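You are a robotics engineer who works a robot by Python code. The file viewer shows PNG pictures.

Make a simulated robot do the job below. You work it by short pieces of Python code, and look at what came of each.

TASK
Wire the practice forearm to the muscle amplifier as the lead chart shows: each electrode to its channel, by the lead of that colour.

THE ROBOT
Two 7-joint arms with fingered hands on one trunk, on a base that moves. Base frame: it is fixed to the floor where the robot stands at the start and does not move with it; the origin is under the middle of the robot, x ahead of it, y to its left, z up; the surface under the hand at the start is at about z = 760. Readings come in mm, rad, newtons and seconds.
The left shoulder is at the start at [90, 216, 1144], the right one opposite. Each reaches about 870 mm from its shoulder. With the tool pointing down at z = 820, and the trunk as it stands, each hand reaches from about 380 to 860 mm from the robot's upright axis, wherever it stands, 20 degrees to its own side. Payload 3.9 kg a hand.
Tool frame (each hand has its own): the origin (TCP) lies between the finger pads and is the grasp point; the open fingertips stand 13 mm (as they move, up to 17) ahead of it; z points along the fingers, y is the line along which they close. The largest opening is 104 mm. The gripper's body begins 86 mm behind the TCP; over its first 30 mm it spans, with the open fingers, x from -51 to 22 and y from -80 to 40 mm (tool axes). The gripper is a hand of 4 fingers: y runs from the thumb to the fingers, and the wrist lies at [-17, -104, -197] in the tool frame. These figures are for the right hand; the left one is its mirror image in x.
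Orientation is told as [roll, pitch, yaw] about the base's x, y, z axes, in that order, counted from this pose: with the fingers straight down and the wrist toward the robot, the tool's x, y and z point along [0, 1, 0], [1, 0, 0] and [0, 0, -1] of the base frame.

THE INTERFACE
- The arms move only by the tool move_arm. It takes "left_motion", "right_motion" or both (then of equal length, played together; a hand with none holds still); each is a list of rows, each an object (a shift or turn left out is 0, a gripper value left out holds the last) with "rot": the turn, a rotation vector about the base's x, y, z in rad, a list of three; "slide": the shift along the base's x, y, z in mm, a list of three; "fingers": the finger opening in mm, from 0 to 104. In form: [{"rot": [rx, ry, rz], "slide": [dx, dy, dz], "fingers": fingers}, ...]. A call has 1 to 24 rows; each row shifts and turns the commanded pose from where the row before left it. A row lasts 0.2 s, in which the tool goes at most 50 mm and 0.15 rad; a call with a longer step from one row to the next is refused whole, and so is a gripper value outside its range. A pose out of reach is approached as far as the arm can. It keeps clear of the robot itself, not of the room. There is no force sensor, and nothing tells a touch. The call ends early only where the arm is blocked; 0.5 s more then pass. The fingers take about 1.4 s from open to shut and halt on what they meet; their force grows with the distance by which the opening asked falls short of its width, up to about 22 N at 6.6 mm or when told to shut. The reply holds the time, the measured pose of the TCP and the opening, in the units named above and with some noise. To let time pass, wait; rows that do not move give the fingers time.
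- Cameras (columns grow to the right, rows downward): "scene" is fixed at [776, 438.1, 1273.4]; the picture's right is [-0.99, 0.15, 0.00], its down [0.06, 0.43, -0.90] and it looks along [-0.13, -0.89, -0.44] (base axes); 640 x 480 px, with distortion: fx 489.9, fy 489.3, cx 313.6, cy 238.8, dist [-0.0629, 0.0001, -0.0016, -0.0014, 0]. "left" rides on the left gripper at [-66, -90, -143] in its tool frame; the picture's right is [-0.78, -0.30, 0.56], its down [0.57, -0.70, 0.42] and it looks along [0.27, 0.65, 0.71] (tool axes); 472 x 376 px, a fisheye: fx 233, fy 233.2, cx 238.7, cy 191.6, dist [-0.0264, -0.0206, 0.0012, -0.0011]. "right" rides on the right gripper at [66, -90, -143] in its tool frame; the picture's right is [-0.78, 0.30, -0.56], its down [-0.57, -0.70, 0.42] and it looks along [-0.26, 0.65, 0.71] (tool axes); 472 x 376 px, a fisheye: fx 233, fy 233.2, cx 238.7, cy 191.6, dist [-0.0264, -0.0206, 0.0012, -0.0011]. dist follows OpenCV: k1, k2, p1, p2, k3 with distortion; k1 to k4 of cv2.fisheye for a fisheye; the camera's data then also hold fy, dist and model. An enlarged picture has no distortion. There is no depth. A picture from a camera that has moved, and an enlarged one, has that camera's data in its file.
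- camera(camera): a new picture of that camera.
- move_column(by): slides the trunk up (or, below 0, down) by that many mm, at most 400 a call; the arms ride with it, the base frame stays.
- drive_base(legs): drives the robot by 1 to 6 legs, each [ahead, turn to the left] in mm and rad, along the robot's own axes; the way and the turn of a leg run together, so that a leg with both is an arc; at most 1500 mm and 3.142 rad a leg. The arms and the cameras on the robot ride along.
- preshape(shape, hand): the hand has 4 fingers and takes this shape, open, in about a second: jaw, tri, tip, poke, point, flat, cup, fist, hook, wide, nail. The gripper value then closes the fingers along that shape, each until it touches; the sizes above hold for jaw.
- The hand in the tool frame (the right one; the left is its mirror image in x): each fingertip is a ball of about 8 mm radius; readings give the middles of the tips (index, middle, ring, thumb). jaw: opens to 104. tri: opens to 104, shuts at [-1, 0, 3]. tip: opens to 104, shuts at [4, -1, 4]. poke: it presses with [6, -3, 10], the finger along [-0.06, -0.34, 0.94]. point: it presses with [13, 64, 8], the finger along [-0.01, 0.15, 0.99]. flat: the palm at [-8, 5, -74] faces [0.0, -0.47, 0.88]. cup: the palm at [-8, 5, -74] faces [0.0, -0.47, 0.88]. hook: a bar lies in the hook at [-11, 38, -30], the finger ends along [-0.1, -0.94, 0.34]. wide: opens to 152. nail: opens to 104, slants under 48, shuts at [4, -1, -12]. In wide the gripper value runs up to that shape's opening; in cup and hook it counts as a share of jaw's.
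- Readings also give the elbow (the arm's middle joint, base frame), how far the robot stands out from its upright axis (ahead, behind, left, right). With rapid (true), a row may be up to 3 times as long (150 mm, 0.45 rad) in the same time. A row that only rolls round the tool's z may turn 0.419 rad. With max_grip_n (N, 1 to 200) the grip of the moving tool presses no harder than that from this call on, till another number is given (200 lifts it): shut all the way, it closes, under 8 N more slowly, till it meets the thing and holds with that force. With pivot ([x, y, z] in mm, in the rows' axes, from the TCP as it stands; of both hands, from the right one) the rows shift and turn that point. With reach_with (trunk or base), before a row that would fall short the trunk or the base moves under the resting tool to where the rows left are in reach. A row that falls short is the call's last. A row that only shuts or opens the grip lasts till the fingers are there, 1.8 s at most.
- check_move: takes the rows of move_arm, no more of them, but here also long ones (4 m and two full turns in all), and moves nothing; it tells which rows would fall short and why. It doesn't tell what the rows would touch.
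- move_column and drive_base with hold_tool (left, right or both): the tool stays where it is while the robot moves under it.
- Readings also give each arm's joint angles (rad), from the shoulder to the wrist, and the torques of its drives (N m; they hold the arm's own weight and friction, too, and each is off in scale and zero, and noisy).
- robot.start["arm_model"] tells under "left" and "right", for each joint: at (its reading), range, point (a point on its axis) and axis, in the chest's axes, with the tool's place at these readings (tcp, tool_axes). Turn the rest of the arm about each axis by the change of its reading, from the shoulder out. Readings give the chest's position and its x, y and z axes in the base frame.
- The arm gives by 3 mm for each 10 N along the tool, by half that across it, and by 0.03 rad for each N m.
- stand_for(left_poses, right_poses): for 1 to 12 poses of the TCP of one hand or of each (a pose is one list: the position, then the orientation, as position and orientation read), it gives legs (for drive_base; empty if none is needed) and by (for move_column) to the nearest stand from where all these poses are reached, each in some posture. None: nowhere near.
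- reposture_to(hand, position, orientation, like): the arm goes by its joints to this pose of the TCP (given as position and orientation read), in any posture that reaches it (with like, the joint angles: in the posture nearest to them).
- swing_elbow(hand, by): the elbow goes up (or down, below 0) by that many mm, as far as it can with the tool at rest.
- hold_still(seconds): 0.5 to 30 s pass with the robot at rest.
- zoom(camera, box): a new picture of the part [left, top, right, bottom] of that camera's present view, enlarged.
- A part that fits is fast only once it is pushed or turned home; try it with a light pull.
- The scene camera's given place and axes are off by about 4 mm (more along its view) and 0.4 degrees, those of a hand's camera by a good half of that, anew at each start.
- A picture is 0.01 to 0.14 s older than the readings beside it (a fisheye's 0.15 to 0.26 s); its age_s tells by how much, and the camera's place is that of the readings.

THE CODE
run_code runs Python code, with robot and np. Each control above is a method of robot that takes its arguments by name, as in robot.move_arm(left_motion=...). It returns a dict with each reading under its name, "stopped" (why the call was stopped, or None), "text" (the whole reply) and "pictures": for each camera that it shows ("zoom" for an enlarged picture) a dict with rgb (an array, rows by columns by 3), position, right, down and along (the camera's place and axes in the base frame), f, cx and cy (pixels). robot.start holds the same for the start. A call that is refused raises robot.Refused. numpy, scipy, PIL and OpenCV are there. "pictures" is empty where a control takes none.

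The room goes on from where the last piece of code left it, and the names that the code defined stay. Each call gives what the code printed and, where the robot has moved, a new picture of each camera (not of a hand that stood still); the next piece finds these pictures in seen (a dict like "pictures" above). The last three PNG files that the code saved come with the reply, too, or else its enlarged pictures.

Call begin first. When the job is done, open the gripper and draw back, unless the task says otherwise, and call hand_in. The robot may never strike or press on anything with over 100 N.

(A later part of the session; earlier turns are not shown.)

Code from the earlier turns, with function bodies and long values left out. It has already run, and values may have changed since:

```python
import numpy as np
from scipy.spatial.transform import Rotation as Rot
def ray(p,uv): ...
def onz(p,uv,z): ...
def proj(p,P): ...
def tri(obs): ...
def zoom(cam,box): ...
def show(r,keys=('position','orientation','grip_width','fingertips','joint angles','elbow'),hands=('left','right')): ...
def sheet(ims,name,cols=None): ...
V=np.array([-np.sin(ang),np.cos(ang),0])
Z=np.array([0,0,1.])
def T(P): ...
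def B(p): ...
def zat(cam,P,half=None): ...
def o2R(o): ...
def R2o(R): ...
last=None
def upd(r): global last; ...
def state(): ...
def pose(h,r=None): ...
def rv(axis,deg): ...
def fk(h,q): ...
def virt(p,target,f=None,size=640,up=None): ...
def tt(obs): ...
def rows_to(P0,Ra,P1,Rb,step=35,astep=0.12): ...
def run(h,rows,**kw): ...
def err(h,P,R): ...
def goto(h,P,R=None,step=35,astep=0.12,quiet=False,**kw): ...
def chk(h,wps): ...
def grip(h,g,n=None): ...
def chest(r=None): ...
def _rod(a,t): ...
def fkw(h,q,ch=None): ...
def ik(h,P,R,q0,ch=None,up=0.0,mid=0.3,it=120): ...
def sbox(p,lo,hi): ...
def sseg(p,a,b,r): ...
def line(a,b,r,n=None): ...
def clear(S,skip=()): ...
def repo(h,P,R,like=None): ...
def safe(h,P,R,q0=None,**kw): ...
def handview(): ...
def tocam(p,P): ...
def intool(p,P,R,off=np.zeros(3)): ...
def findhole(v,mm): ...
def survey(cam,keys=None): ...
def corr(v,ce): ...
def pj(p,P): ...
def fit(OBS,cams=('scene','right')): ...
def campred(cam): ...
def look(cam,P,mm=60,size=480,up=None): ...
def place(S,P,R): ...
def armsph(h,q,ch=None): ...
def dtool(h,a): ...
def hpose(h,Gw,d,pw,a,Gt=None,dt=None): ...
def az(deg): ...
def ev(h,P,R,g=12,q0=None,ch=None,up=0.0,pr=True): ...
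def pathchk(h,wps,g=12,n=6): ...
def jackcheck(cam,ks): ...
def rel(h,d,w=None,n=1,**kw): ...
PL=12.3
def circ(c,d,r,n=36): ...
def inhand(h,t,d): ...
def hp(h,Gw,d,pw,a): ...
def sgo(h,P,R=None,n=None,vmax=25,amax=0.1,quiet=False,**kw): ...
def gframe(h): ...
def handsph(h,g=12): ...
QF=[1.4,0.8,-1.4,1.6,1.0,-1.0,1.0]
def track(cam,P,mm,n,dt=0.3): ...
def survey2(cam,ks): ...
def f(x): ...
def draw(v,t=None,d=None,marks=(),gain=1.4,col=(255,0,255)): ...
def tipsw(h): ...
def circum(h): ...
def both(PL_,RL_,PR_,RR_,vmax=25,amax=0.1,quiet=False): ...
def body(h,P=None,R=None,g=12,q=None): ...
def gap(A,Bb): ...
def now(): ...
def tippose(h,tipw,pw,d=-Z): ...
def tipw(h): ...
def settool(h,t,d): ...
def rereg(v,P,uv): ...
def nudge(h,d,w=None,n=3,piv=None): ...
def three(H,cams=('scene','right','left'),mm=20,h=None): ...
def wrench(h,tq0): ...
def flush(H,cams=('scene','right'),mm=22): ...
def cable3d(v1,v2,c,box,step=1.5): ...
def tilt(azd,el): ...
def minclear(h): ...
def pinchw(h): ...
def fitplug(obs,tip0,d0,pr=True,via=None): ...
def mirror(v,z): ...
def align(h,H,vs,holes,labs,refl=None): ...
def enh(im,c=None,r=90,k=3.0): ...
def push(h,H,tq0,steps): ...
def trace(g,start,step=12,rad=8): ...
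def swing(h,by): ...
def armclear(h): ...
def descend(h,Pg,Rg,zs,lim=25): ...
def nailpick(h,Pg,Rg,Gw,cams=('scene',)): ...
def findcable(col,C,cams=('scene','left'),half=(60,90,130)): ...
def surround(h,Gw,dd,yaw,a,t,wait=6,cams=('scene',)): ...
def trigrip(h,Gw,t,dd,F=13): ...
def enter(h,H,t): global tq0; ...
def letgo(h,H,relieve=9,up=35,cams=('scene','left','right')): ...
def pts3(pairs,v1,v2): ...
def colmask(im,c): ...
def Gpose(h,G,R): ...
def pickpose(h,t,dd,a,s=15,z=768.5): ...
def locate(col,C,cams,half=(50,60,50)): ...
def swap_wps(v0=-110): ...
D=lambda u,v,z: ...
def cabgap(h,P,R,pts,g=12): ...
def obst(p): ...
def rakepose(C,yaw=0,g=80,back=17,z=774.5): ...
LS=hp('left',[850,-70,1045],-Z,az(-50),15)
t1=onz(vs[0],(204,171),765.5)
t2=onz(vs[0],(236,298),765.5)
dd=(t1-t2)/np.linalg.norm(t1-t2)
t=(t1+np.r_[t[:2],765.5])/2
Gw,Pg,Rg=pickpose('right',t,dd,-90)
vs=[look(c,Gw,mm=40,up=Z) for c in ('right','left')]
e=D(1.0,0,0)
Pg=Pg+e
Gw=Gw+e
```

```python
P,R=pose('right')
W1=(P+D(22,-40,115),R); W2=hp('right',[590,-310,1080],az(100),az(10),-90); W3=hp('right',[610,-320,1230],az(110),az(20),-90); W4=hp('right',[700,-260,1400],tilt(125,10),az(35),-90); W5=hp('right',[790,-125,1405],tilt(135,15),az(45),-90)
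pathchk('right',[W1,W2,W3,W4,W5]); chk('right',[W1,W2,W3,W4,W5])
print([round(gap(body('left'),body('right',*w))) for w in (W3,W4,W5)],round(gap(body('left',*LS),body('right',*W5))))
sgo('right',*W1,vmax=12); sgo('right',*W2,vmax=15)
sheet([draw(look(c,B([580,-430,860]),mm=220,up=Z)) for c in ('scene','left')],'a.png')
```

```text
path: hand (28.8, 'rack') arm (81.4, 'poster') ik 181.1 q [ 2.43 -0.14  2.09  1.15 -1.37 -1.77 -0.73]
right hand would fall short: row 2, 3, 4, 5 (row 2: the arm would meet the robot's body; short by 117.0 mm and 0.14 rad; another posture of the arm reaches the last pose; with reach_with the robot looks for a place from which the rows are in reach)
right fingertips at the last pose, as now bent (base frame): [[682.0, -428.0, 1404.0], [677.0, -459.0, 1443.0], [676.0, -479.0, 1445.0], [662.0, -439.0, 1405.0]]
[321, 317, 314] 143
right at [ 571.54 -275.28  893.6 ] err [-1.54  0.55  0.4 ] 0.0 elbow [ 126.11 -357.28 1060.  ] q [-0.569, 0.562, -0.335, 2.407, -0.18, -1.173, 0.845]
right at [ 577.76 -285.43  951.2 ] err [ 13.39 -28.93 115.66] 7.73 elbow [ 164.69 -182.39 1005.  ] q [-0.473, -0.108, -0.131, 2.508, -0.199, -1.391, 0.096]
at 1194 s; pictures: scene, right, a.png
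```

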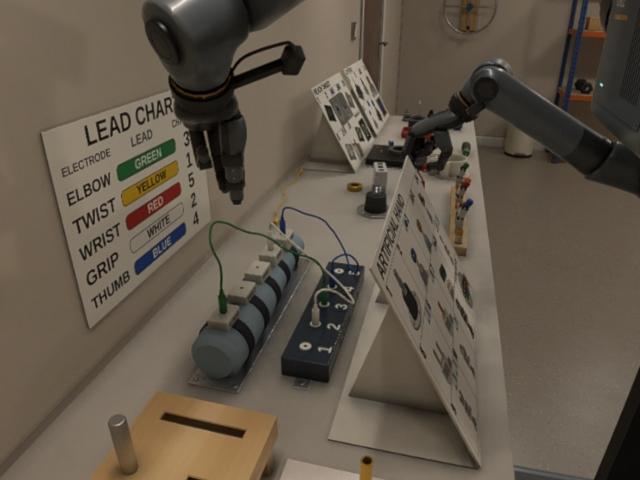

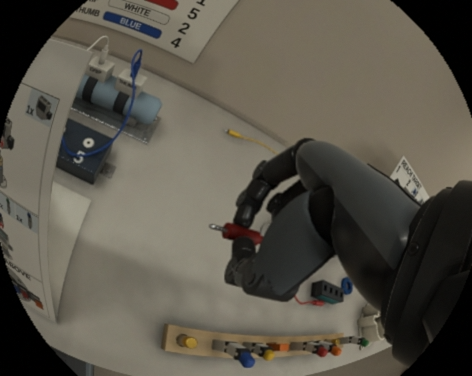

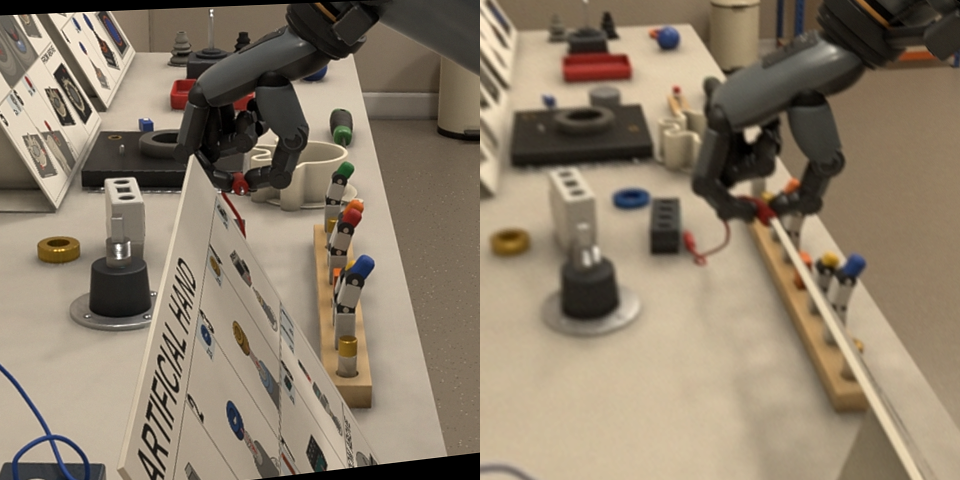

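```python
print(last['text'][:900])
vs=[look(c,B([580,-580,775]),mm=100,up=Z) for c in ('left','right')]
sheet([draw(v) for v in vs],'a.png')
```

```text
clock: 1193.3
left_position: [794.7, -147.7, 1061.4]
left_orientation: [-0.089, -0.001, -1.466]
left_grip_width: 27.1
left_shape: tri
left_fingertips: [[-8.9, 21.5, 4.1], [10.4, 21.4, 3.2], [30.4, -6.7, -53.4], [-0.2, -24.0, 3.0]]
left_joint angles: [1.669, 1.306, -1.754, 1.758, 2.269, -0.714, -0.579]
left_joint torques: [16.86, 3.3, 9.69, -0.62, -0.5, 0.42, 0.03]
left_elbow: [600.6, 209.2, 1373.3]
right_position: [413.7, -494.1, 951.2]
right_orientation: [0.006, -0.03, -0.646]
right_grip_width: 5.1
right_shape: nail
right_fingertips: [[7.8, 7.5, -11.9], [-10.6, -1.9, -58.2], [-30.2, -5.1, -63.4], [1.2, -14.2, -14.1]]
right_joint angles: [-0.473, -0.108, -0.131, 2.508, -0.199, -1.391, 0.096]
right_joint torques: [3.1, 0.68, -1.6, 5.6, -0.36, 0.78, -0.31]
right_elbow: [77.2, -233.3, 1005.0]
right hand out of reach, approached as far as the arm can: row 8 (row 8: the arm would meet the rob
at 1194 s; pictures: a.png
```

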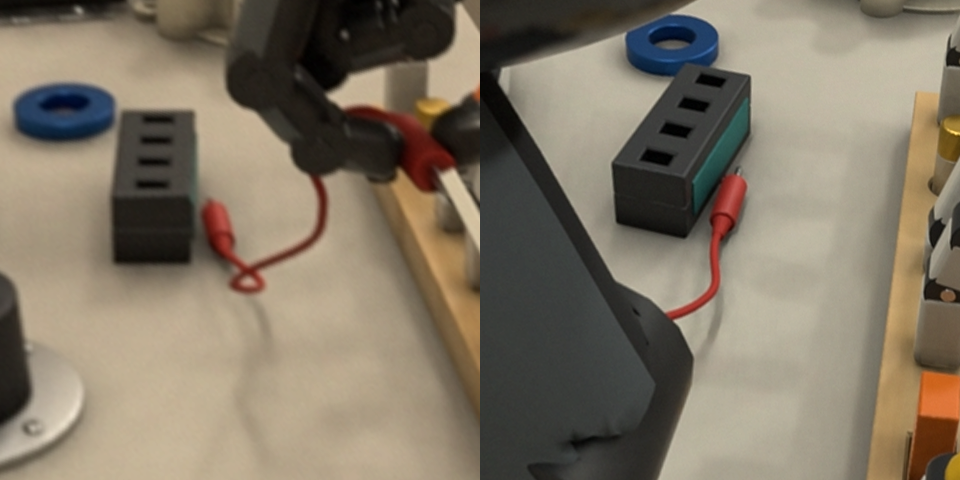

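```python
r=upd(robot.move_column(by=45)); print(r['stopped'],last['chest position'],T(pose('right')[0]))
r=upd(robot.move_column(by=45)); print(r['stopped'],last['chest position'],T(pose('right')[0]))
print(r['text'][-400:])
vs=[look(c,B([590,-520,800]),mm=140,up=Z) for c in ('left','right')]
sheet([draw(v) for v in vs],'a.png')
```

```text
None [181.8, -77.3, 1320.4] [ 577.61 -285.83  996.8 ]
None [180.6, -78.3, 1366.5] [ 577.73 -287.09 1040.7 ]
0.129, 2.506, -0.199, -1.389, 0.093]
right_joint torques: [3.14, 0.41, -1.74, 6.18, -0.5, 0.75, -0.29]
right_elbow: [78.3, -231.1, 1096.8]
trunk travel left (down, up): [-819.0, 121.0]
robot x, y, heading: [180.8, -74.8, -0.411]
stands out: [657.0, 237.0, 510.0, 342.0]
chest position: [180.6, -78.3, 1366.5]
chest axes: [[0.9166, -0.3997, -0.0005], [0.3997, 0.9166, -0.0002], [0.0005, -0.0001, 1.0]]
at 1196 s; pictures: scene, right, left, a.png
```

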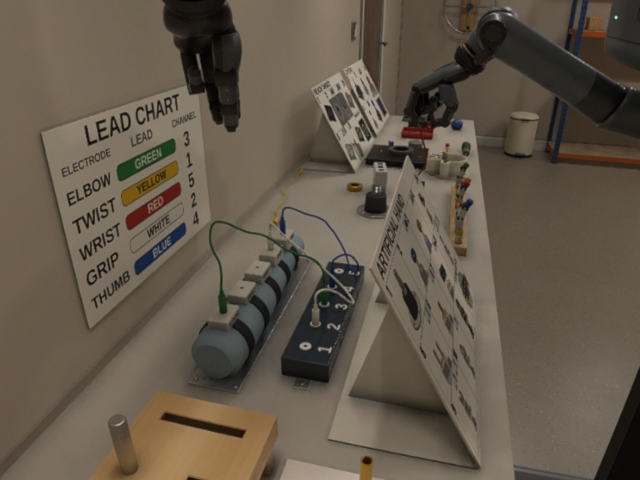

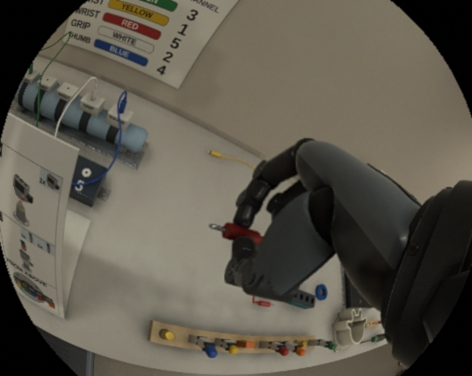

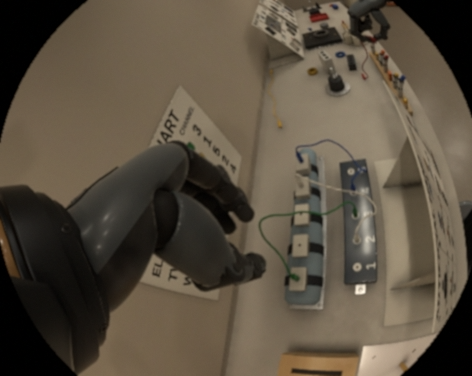

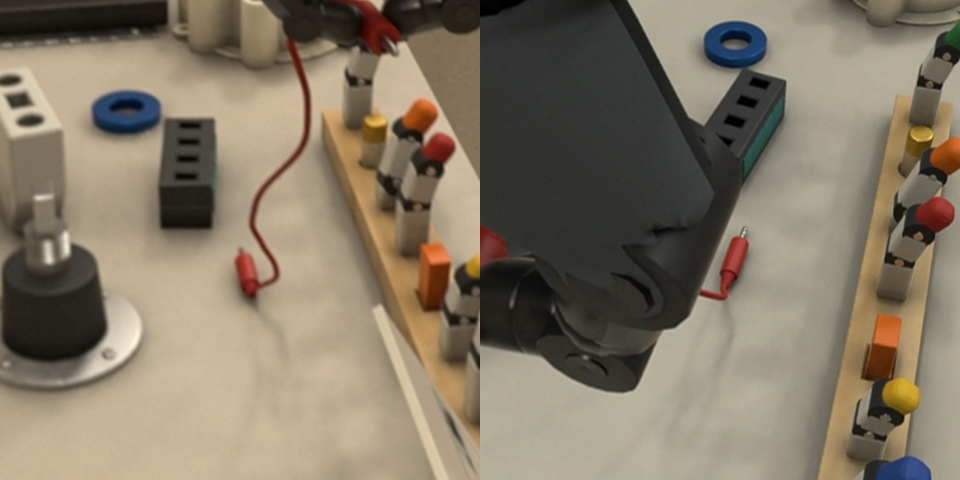

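```python
def safe(h,wps,g=12,lim=15):
    w,e=pathchk(h,wps,g); P0,Ra=pose(h); rows=[]
    for P,R in wps:
        rows.append({'slide':(np.array(P)-P0).tolist(),'rot':Rot.from_matrix(R@Ra.T).as_rotvec().tolist()}); P0,Ra=np.array(P),R
    tx=robot.check_move(**{h+'_motion':rows})['text']; ok='every row is in reach' in tx
    if not ok: print(tx[:300])
    return ok and min(w)[0]>lim
def gow(h,wps,g=12,lim=15,**kw):
    if not safe(h,wps,g,lim): print('NOT MOVED'); return False
    for w in wps: sgo(h,*w,**kw)
    return True
P,R=pose('right')
if gow('right',[(P+D(50,-10,0),R)],vmax=10):
    swing('right',100)
    W2=hp('right',[650,-300,1130],az(105),az(15),-90); W3=hp('right',[670,-300,1260],az(112),az(22),-90)
    print(safe('right',[W2,W3,W4,W5]))
```

```text
path: hand (131.2, 'poster') arm (177.3, 'poster') ik 16.5 q [-0.3   0.11 -0.08  2.38 -0.08 -1.43  0.27]
right at [ 628.42 -296.99 1041.3 ] err [-0.69 -0.09 -0.6 ] 0.08 elbow [ 199.16 -283.47 1091.2 ] q [-0.312, 0.232, -0.112, 2.388, -0.033, -1.421, 0.382]
right elbow [ 203.01 -439.34 1180.4 ] [-0.342, 0.874, -0.237, 2.428, 0.176, -1.278, 0.937] (133.8, 'poster')
path: hand (139.2, 'poster') arm (190.8, 'poster') ik 21.8 q [ 1.26  1.09 -0.58  1.76  1.63 -1.47  0.53]
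True
at 1200 s; pictures: scene, right
```

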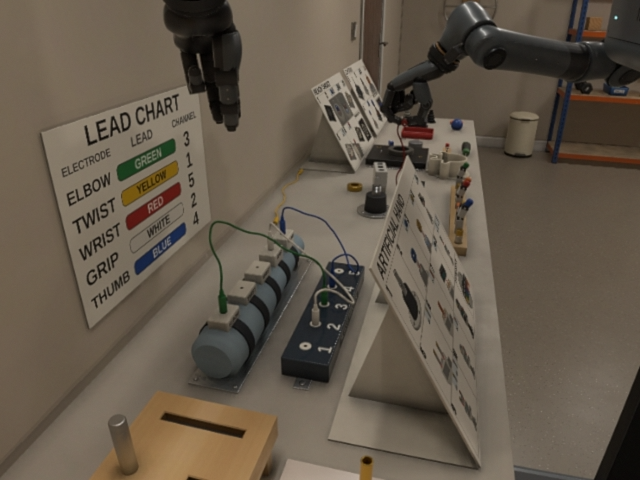

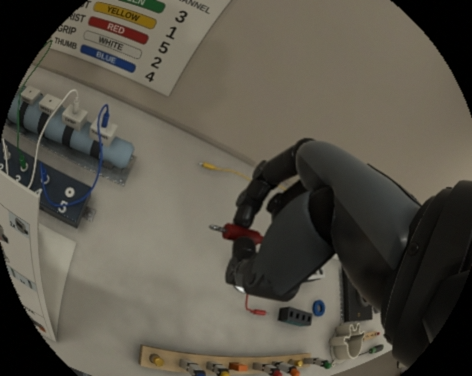

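```python
sgo('right',*W2,vmax=12); sgo('right',*W3,vmax=10)
ims=[draw(look('left',B([660,-360,950]),mm=220,up=Z))]
if gow('right',[W4,W5],vmax=12):
    r=upd(robot.move_column(by=-90,hold_tool='both')); print(r['stopped'],last['chest position'],T(pose('right')[0]),T(pose('left')[0]))
    grip('left',30,200); LS2=hp('left',[870,-75,1045],-Z,az(-50),15); LS1=hp('left',[830,80,1100],-Z,az(-55),10)
    print(gap(body('left',*LS2),body('right')))
    gow('left',[LS1,LS2],30); upd(robot.hold_still(seconds=22)); now()
    ims+=[draw(look(c,B([810,-160,1030]),mm=90,up=Z)) for c in ('scene','left')]
sheet(ims,'a.png')
```

```text
right at [ 651.25 -302.68 1117.  ] err [ 0.28 -1.57 -0.14] 0.16 elbow [ 239.75 -466.43 1208.2 ] q [-0.255, 1.005, 0.007, 2.48, 0.6, -1.302, 0.705]
right at [ 671.17 -305.48 1247.4 ] err [ 0.87  1.45 -0.54] 0.3 elbow [ 308.39 -486.57 1249.6 ] q [0.045, 1.129, 0.251, 2.445, 1.077, -1.541, 0.607]
path: hand (170.0, 'wall') arm (290.8, 'wall') ik 0.0 q [ 1.26  1.09 -0.58  1.75  1.63 -1.47  0.52]
right at [ 703.77 -261.41 1386.1 ] err [-2.23 -0.14  0.17] 0.53 elbow [ 412.1  -475.21 1327.2 ] q [0.679, 1.223, 0.101, 2.1, 1.566, -1.709, 0.548]
right at [ 789.14 -124.04 1391.4 ] err [ 1.79 -1.36 -0.26] 0.27 elbow [ 516.99 -389.34 1353.6 ] q [1.15, 0.904, -0.363, 1.749, 1.461, -1.655, 0.522]
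None [180.2, -79.0, 1277.2] [ 789.06 -123.86 1391.6 ] [ 787.58  186.14 1153.2 ]
left grip 28.1 [[-8.9, 21.5, 4.1], [10.4, 21.4, 3.2], [30.4, -6.7, -53.4], [-0.2, -24.0, 3.0]]
132.9315070122722
path: hand (84.4, 'wall') arm (172.2, 'wall') ik 0.0 q [ 1.53  0.52 -1.45  1.14  1.95 -0.78 -0.02]
left at [ 828.06   80.61 1102.4 ] err [0.66 0.32 1.55] 0.45 elbow [ 518.63  367.09 1386.6 ] q [1.758, 1.026, -1.723, 1.566, 2.271, -0.73, -0.297]
left at [ 868.99  -73.36 1049.3 ] err [-0.09 -0.61 -0.32] 0.37 elbow [ 573.23  238.92 1336.1 ] q [1.679, 0.503, -1.688, 1.094, 2.272, -0.677, -0.15]
left hand [(84.5, 'wall'), (189.1, 'elec')] arm [(166.3, 'wall'), (247.2, 'poster')]
right hand [(171.2, 'wall'), (405.3, 'poster')] arm [(291.8, 'wall'), (301.7, 'poster')]
between 130
at 1248 s; pictures: scene, right, left, a.png
```

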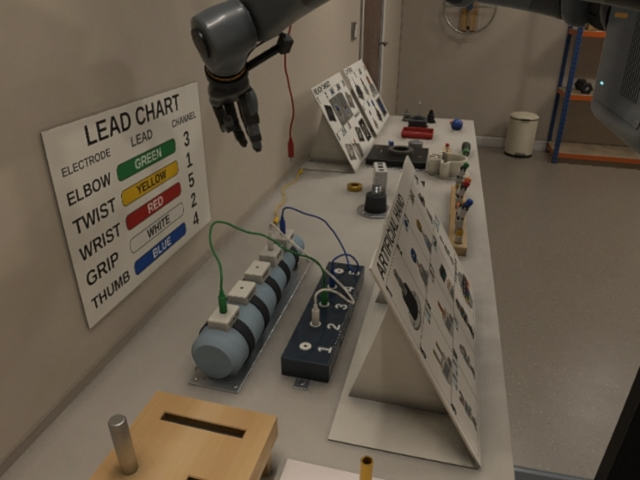

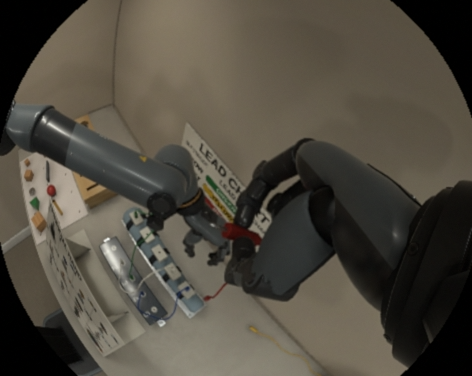

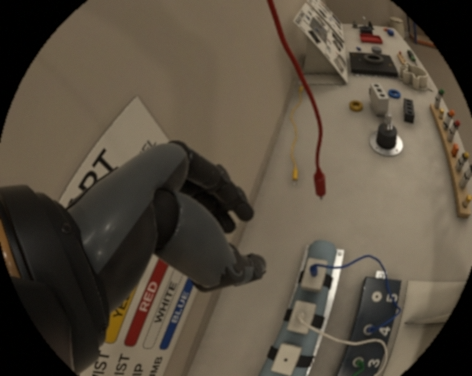

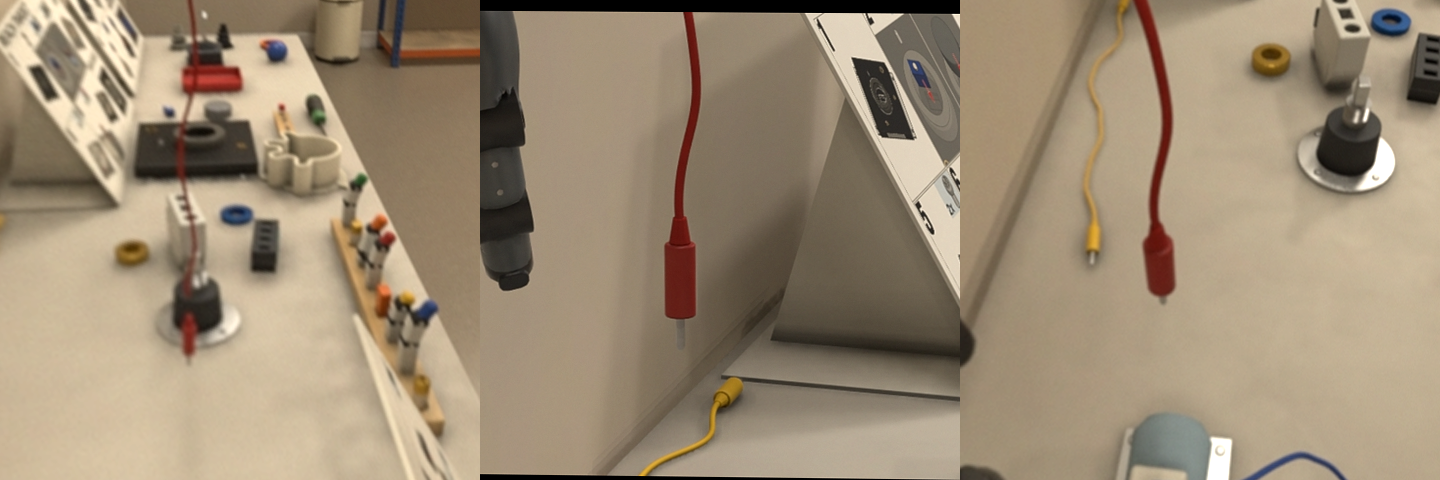

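```python
C=locate('red',B([822,-165,1015]),('scene','left')); print(T(C))
vs=[look(c,C,mm=40,up=Z) for c in ('scene','left')]
sheet([draw(v) for v in vs],'a.png')
```

```text
[ 834. -183.  999.]
at 1248 s; pictures: a.png
```

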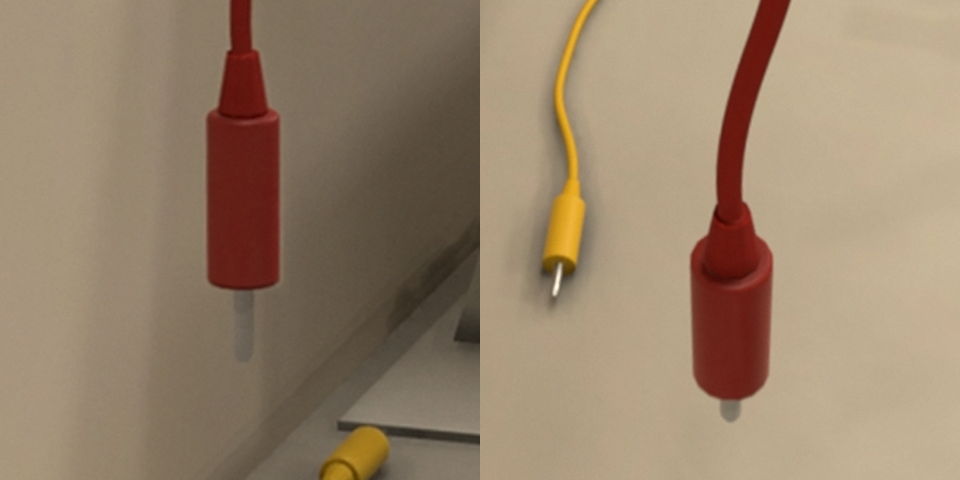

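```python
t,dd=fitplug([(vs[0],{'tip':(244,352),'face':(243,281),'rear':(243,117),'relief':(242,55)}),(vs[1],{'tip':(250,411),'face':(251,371),'rear':(252,259),'relief':(253,213)})],C-Z*25,-Z)
Gw=t-dd*(PL+19); Pq,Rq=hpose('left',Gw,dd,az(-50),22); xi=Rq@gframe('left')[3]
print(gap(body('left',Pq,Rq),body('right')),safe('left',[(Pq-xi*40,Rq),(Pq,Rq)],30))
vs=surround('left',Gw-xi*1.8,dd,-50,22,t,wait=8); P,R=pose('left'); print('plug in tool',R.T@(Gw-P))
```

```text
fit res [-0.4 -0.  -0.2 -0.2 -0.2  0.1 -0.1  0.2  0.4  0.2  0.2 -0.3  0.1 -0.   0.1  0. ] tip [ 825.37 -157.81  987.77] dir [-0.01  0.02 -1.  ] 
path: hand (85.8, 'wall') arm (163.7, 'wall') ik 0.0 q [ 1.48  0.36 -1.4   1.09  1.89 -0.75  0.12]
132.87001220500187 True
path: hand (85.2, 'wall') arm (161.2, 'wall') ik 0.0 q [ 1.48  0.36 -1.4   1.09  1.89 -0.75  0.11]
left at [ 856.88 -131.47 1034.  ] err [-0.27  1.38  0.41] 0.32 elbow [ 574.47  191.94 1299.5 ] q [1.609, 0.318, -1.576, 0.874, 2.278, -0.77, -0.147]
left at [ 826.11 -155.62 1023.4 ] err [ 0.06 -0.41 -0.99] 0.24 elbow [ 575.08  193.52 1316.8 ] q [1.693, 0.347, -1.707, 1.052, 2.339, -0.63, -0.045]
left hand [(119.8, 'wall'), (158.0, 'elec')] arm [(193.4, 'wall'), (219.6, 'poster')]
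right hand [(171.2, 'wall'), (405.4, 'poster')] arm [(290.9, 'wall'), (296.5, 'poster')]
between 129
plug in tool [-0.44  1.83  5.02]
at 1260 s; pictures: scene, left, a.png
```

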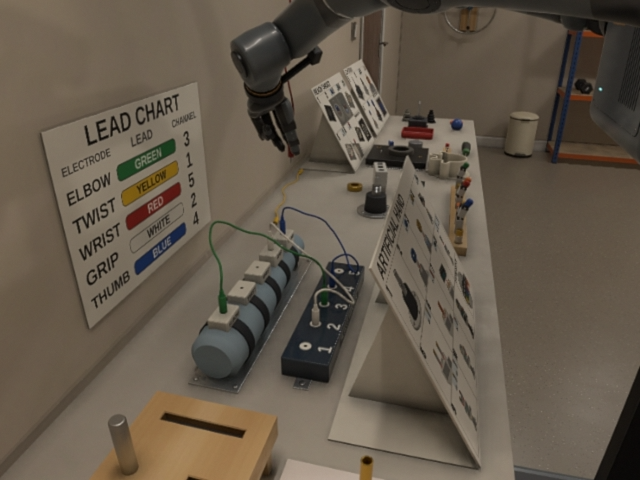

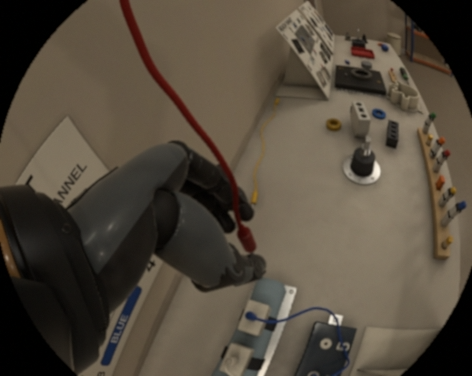

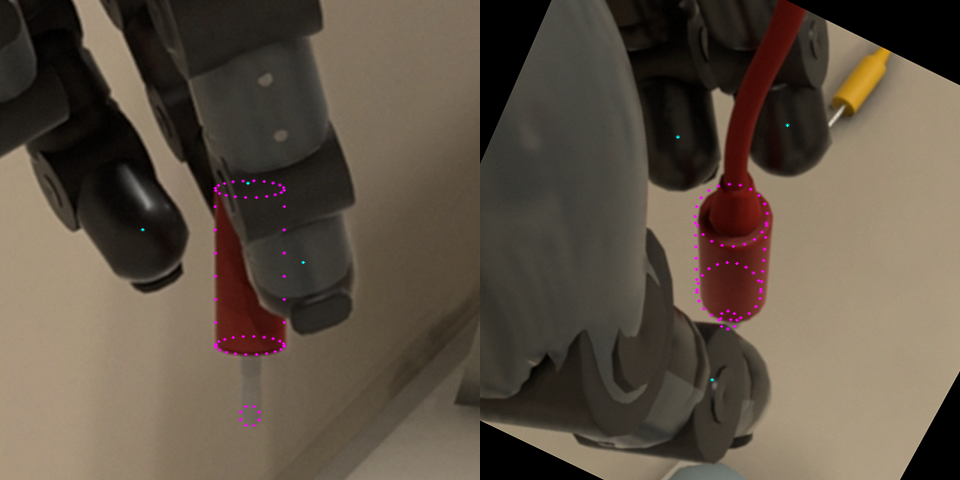

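```python
ims=trigrip('left',Gw,t,dd); sheet(ims,'a.png',2)
```

```text
left grip 0.9 [[-6.5, 2.7, 3.0], [11.4, 12.3, 4.5], [29.7, -7.3, -59.0], [-1.3, -8.8, 3.3]]
left grip 0.3 [[-6.7, 1.9, 2.8], [11.4, 12.3, 4.5], [29.9, -6.1, -61.7], [-0.4, -10.2, 2.8]]
[[-7.2, 0.3, 3.1], [10.9, 9.9, 5.3], [29.8, -4.9, -63.7], [-0.8, -6.9, 3.9]] (array([3.  , 2.93]), np.float64(10.535764239094048), array([-166.,   41., -111.]))
at 1266 s; pictures: scene, left, a.png
```

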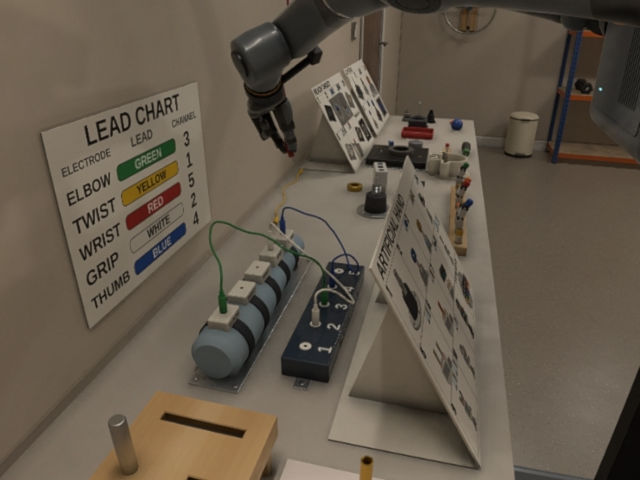

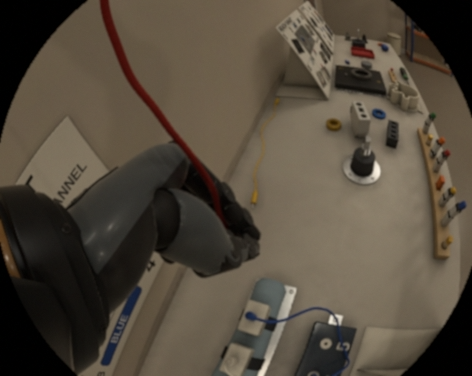

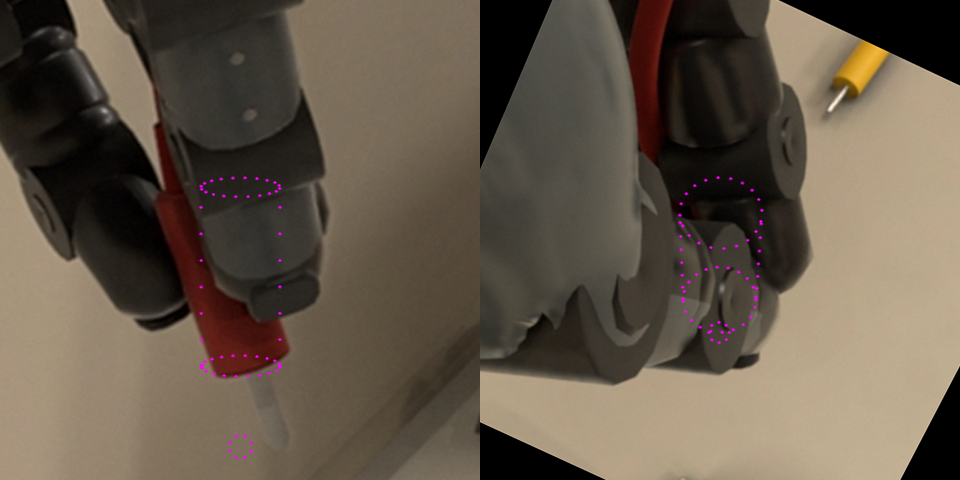

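```python
grip('left',30,200); nudge('left',-xi*1.2); upd(robot.hold_still(seconds=28))
vs=[look(c,Gw,mm=40,up=Z) for c in ('scene','left')]
sheet([draw(v,t,dd,tipsw('left')) for v in vs],'a.png')
```

```text
left grip 31.4 [[-8.9, 22.7, 4.3], [11.0, 23.4, 4.4], [29.7, -7.5, -54.1], [0.9, -25.0, 1.8]]
moved [-0.41  0.69 -1.7 ] asked [ 0.85  0.72 -0.44]
at 1296 s; pictures: scene, left, a.png
```

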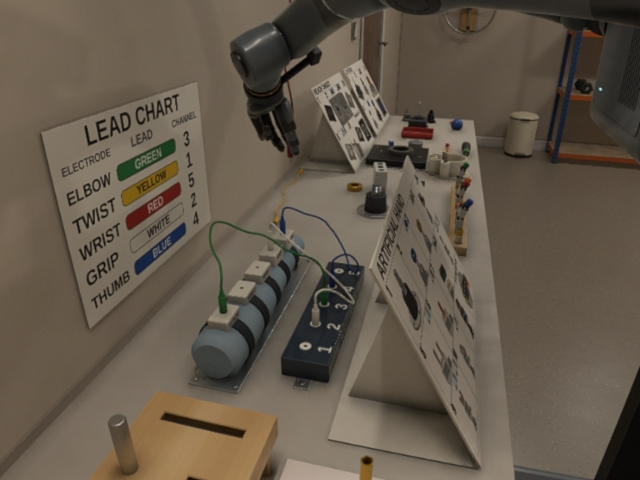

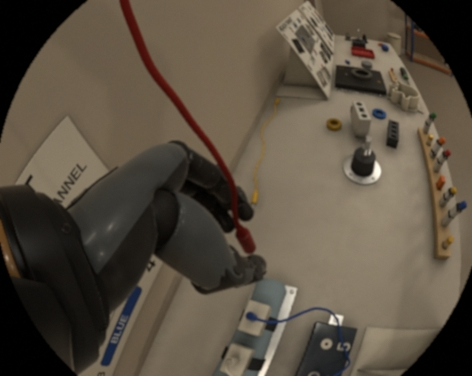

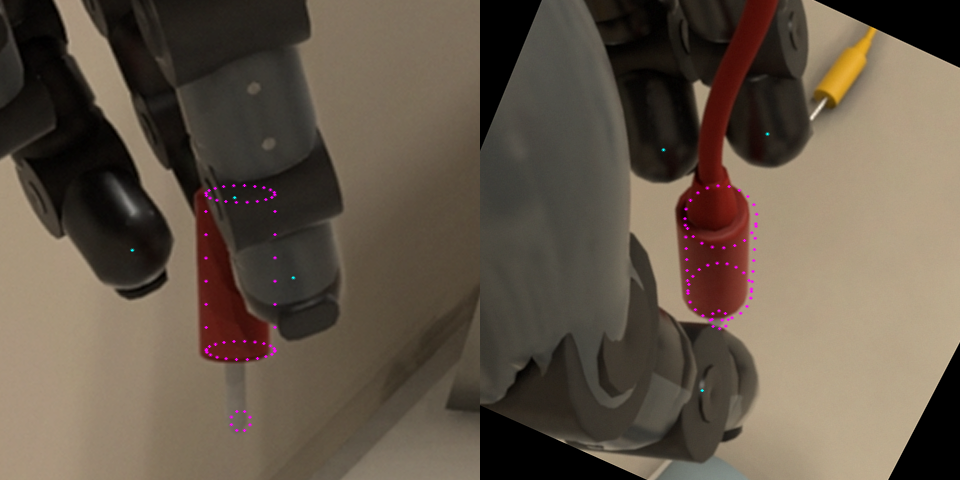

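```python
nudge('left',-xi*1.6); upd(robot.hold_still(seconds=6))
vs=[look(c,Gw,mm=40,up=Z) for c in ('scene','left')]
sheet([draw(v,t,dd,tipsw('left')) for v in vs],'a.png')
```

```text
moved [ 1.77  1.44 -0.4 ] asked [ 1.13  0.96 -0.59]
at 1304 s; pictures: scene, a.png
```

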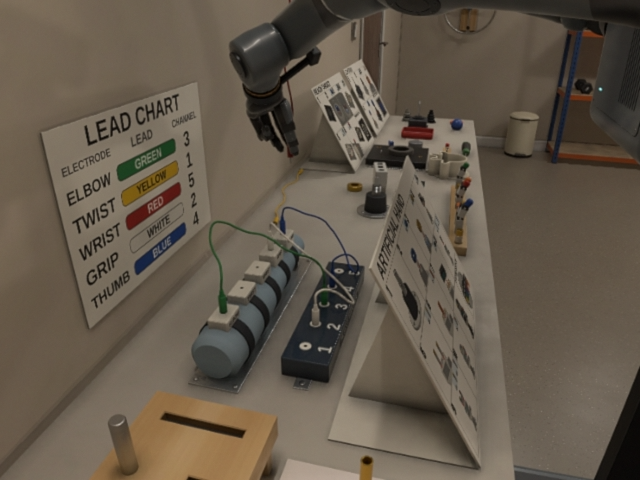

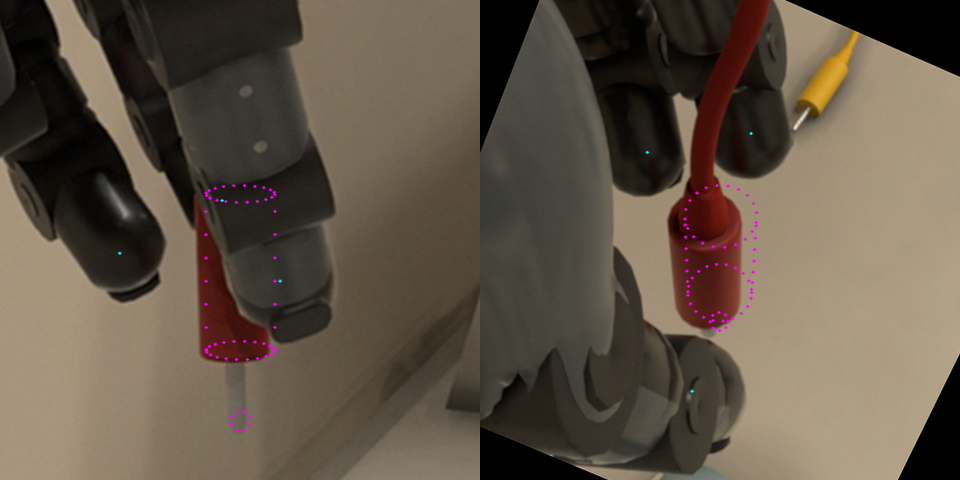

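```python
nudge('left',-xi*0.3); upd(robot.hold_still(seconds=1))
ims=trigrip('left',Gw,t,dd); sheet(ims,'a.png',2)
```

```text
moved [0. 0. 0.] asked [ 0.21  0.18 -0.11]
left grip 6.6 [[-7.0, 8.2, 4.5], [10.8, 6.0, 2.3], [29.7, -7.5, -54.1], [0.1, -17.5, 2.5]]
left grip 3.8 [[-6.9, 7.1, 4.2], [11.3, 0.7, 1.5], [30.2, -4.4, -64.4], [0.6, -12.4, 2.3]]
[[-7.1, 8.2, 5.2], [9.6, 2.0, 1.6], [30.2, -4.4, -64.4], [1.3, -13.2, 1.4]] (array([-1.34, -1.89]), np.float64(11.615540751598463), array([120.,  20., -77.]))
at 1311 s; pictures: scene, left, a.png
```

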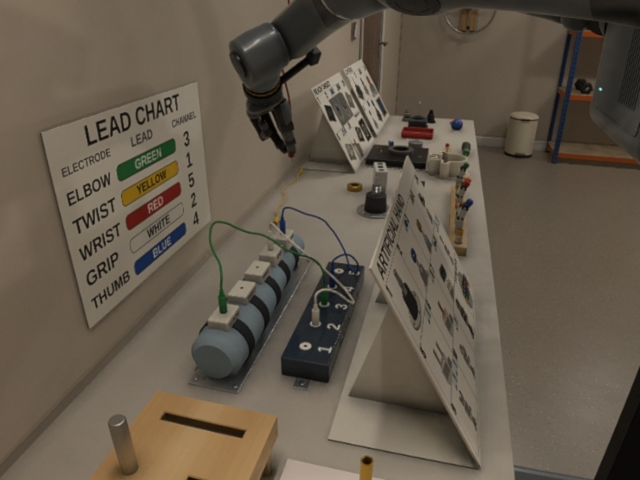

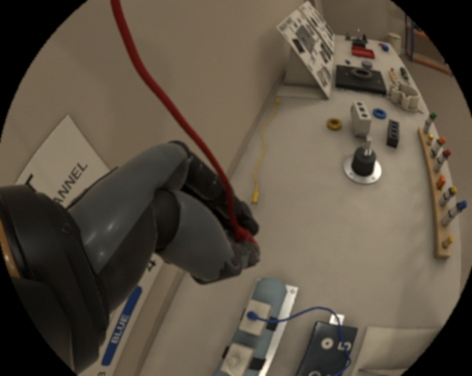

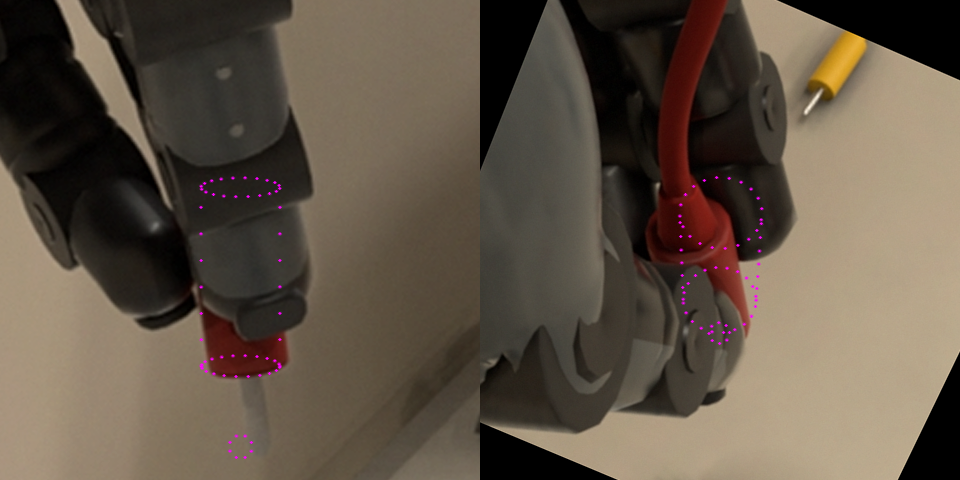

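```python
L1,L2,_,_,_=swap_wps()
r1=hp('right',[770,-335,1235],tilt(165,0),az(75),-90); r2=hp('right',[760,-260,1090],tilt(175,-25),az(85),-90); r3=hp('right',[758,-160,1000],tilt(175,-42),az(85),-90)
print([(round(gap(body('left',*a),body('right',*b))),round(np.linalg.norm(a[0]-b[0]))) for a,b in ((L1,r1),(L2,r2),(L2,r3))])
print(safe('right',[r1,r2,r3]),safe('left',[L1,L2]))
```

```text
[(145, 244), (145, 259), (186, 301)]
path: hand (58.9, 'poster') arm (65.1, 'poster') ik 0.0 q [ 0.13  0.96 -0.49  2.18  0.68 -0.61 -0.57]
path: hand (125.6, 'wall') arm (208.4, 'wall') ik 0.0 q [ 2.07  0.7  -1.51  1.46  1.93 -0.97  0.34]
True True
at 1311 s; pictures: scene
```

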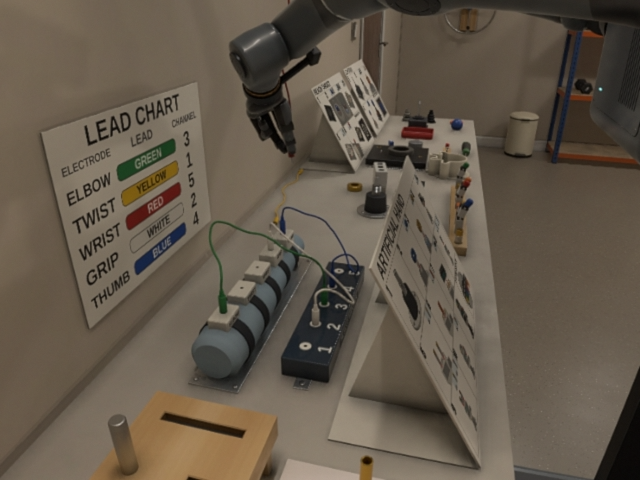

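```python
def interp(a,b,s):
    w=Rot.from_matrix(b[1]@a[1].T).as_rotvec(); return a[0]+(b[0]-a[0])*s,Rot.from_rotvec(w*s).as_matrix()@a[1]
gs=[round(gap(body('left',*interp(a0,a1,s)),body('right',*interp(b0,b1,s)))) for a0,a1,b0,b1 in ((pose('left'),L1,pose('right'),r1),(L1,L2,r1,r2)) for s in (0.25,0.5,0.75)]; print(gs)
if min(gs)>50:
    both(*L1,*r1); ims=[draw(look('scene',B([790,-200,1150]),mm=200,up=Z))]
    both(*L2,*r2); ims+=[draw(look('scene',B([780,-170,1130]),mm=170,up=Z)),draw(look('left',B([780,-200,1150]),mm=170,up=Z))]
    sheet(ims,'a.png'); print(last['left_fingertips'],last['right_fingertips']); now()
```

```text
[107, 120, 129, 119, 111, 121]
left at [ 799.   -110.19 1134.2 ] err [-0.62  0.79 -0.31] 0.25 elbow [ 522.75  222.04 1461.7 ] q [2.175, 0.574, -2.009, 1.562, 2.241, -0.452, 0.251]
right at [ 775.27 -338.42 1221.2 ] err [-0.83  2.62  0.66] 0.34 elbow [ 442.9  -457.05 1218.6 ] q [0.768, 1.11, -0.026, 1.607, 1.681, -1.724, -0.504]
left at [ 798.53 -109.63 1290.  ] err [-0.42  0.01 -1.2 ] 0.25 elbow [ 492.91  228.02 1501.5 ] q [2.321, 0.642, -1.847, 1.41, 2.3, -0.805, 0.19]
right at [ 769.54 -257.68 1080.6 ] err [ 0.08 -2.79 -0.61] 0.35 elbow [ 354.63 -454.62 1115.2 ] q [0.227, 0.949, -0.003, 2.094, 1.344, -1.196, -0.798]
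[[-6.9, 8.8, 5.4], [10.8, 0.4, 1.1], [30.2, -4.4, -64.4], [1.3, -11.6, 3.3]] [[8.1, 7.5, -11.1], [-10.6, -1.9, -58.2], [-30.2, -5.1, -63.4], [1.3, -14.5, -12.7]]
left hand [(171.1, 'wall'), (326.6, 'poster')] arm [(289.6, 'wall'), (357.6, 'poster')]
right hand [(182.9, 'poster'), (222.1, 'wall')] arm [(228.5, 'rack'), (236.2, 'poster')]
between 144
at 1318 s; pictures: scene, right, left, a.png
```

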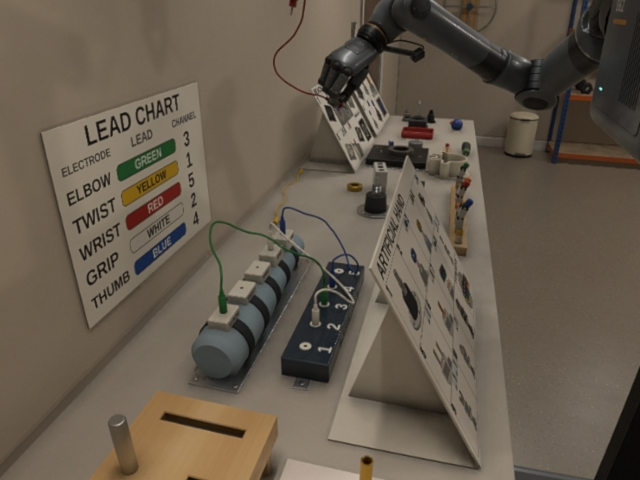

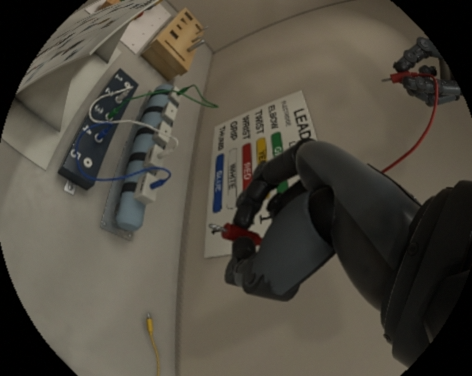

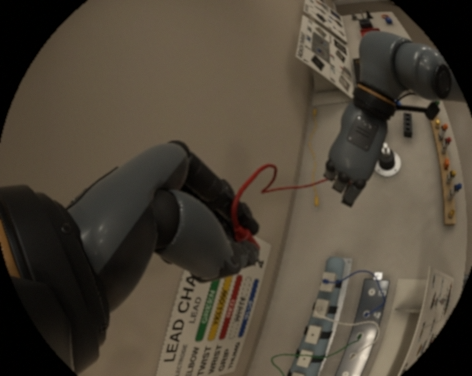

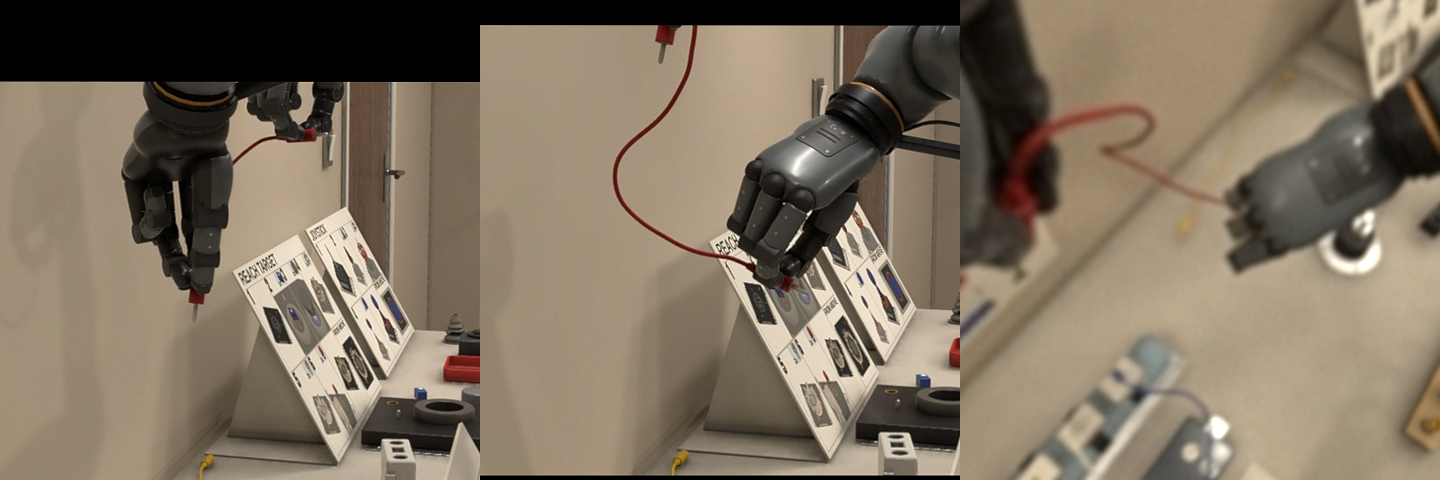

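```python
gow('right',[r3],vmax=12); upd(robot.hold_still(seconds=1)); now()
sheet([draw(look('scene',B([780,-150,1110]),mm=170,up=Z)),draw(look('scene',B([770,-150,1010]),mm=70,up=Z)),draw(look('left',B([780,-150,1050]),mm=110,up=Z))],'a.png')
```

```text
path: hand (58.9, 'poster') arm (72.5, 'poster') ik 0.0 q [ 0.06  0.71 -0.33  2.18  0.73 -0.79 -0.81]
right at [ 769.42 -162.12  993.2 ] err [0.71 1.44 0.04] 0.46 elbow [ 311.01 -403.47 1047.6 ] q [0.056, 0.714, -0.326, 2.182, 0.745, -0.799, -0.819]
left hand [(171.5, 'wall'), (326.1, 'poster')] arm [(290.0, 'wall'), (357.7, 'poster')]
right hand [(61.8, 'poster'), (139.9, 'elec')] arm [(74.7, 'poster'), (165.3, 'rack')]
between 187
at 1323 s; pictures: scene, right, a.png
```

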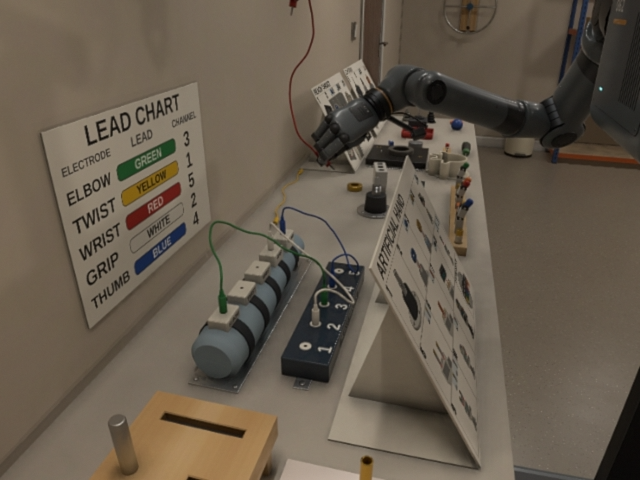

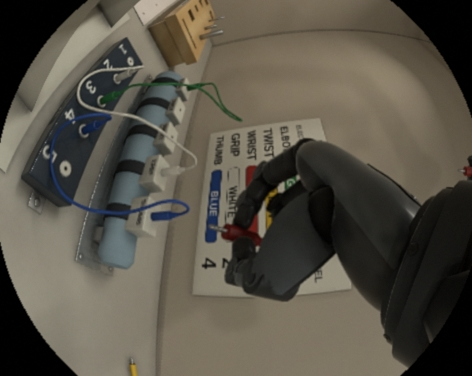

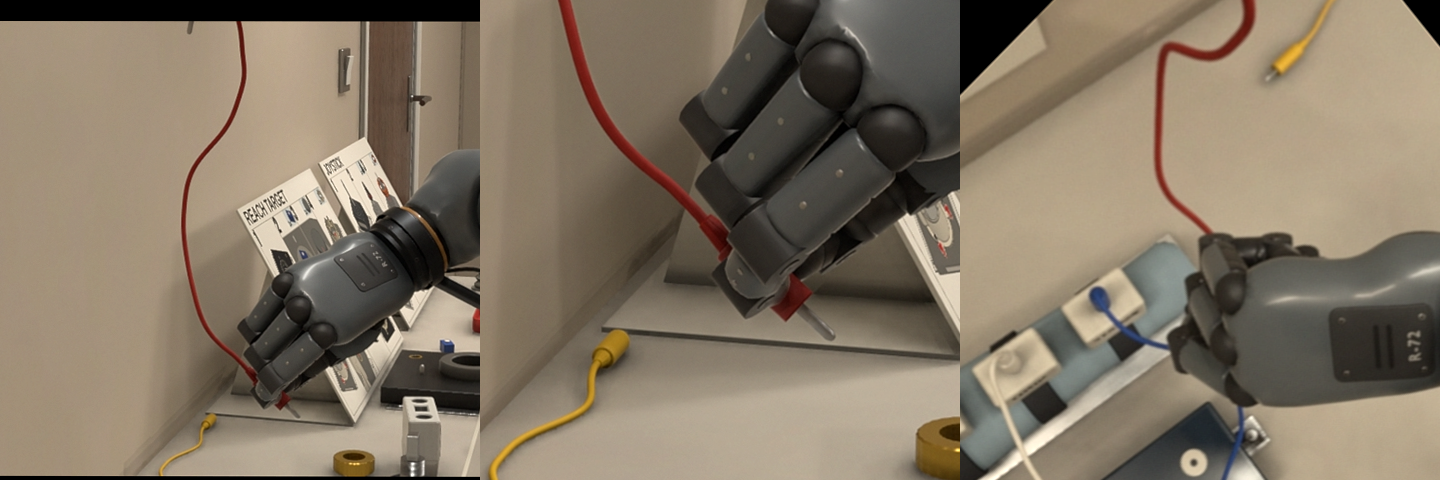

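```python
grip('right',50,200); upd(robot.hold_still(seconds=1))
ims=[draw(look('scene',B([780,-150,1000]),mm=90,up=Z))]
P,R=pose('right'); gow('right',[(P+D(-28,-18,5),R)],50,vmax=8); upd(robot.hold_still(seconds=2))
ims+=[draw(look('scene',B([780,-150,1000]),mm=90,up=Z)),draw(look('left',B([780,-150,1020]),mm=90,up=Z))]
sheet(ims,'a.png'); now()
```

```text
right grip 50.7 [[10.0, 31.7, -10.0], [-11.1, -3.2, -46.4], [-29.8, -7.0, -54.3], [1.0, -34.5, -10.5]]
path: hand (65.3, 'poster') arm (78.3, 'poster') ik 0.0 q [-0.05  0.77 -0.26  2.28  0.79 -0.79 -0.83]
right at [ 741.19 -178.16  998.9 ] err [ 0.18 -2.09 -0.3 ] 0.0 elbow [ 280.92 -420.98 1059.2 ] q [-0.054, 0.773, -0.264, 2.279, 0.785, -0.785, -0.829]
left hand [(171.5, 'wall'), (326.1, 'poster')] arm [(290.0, 'wall'), (357.7, 'poster')]
right hand [(72.4, 'poster'), (156.3, 'elec')] arm [(94.0, 'poster'), (182.6, 'rack')]
between 194
at 1330 s; pictures: scene, right, a.png
```

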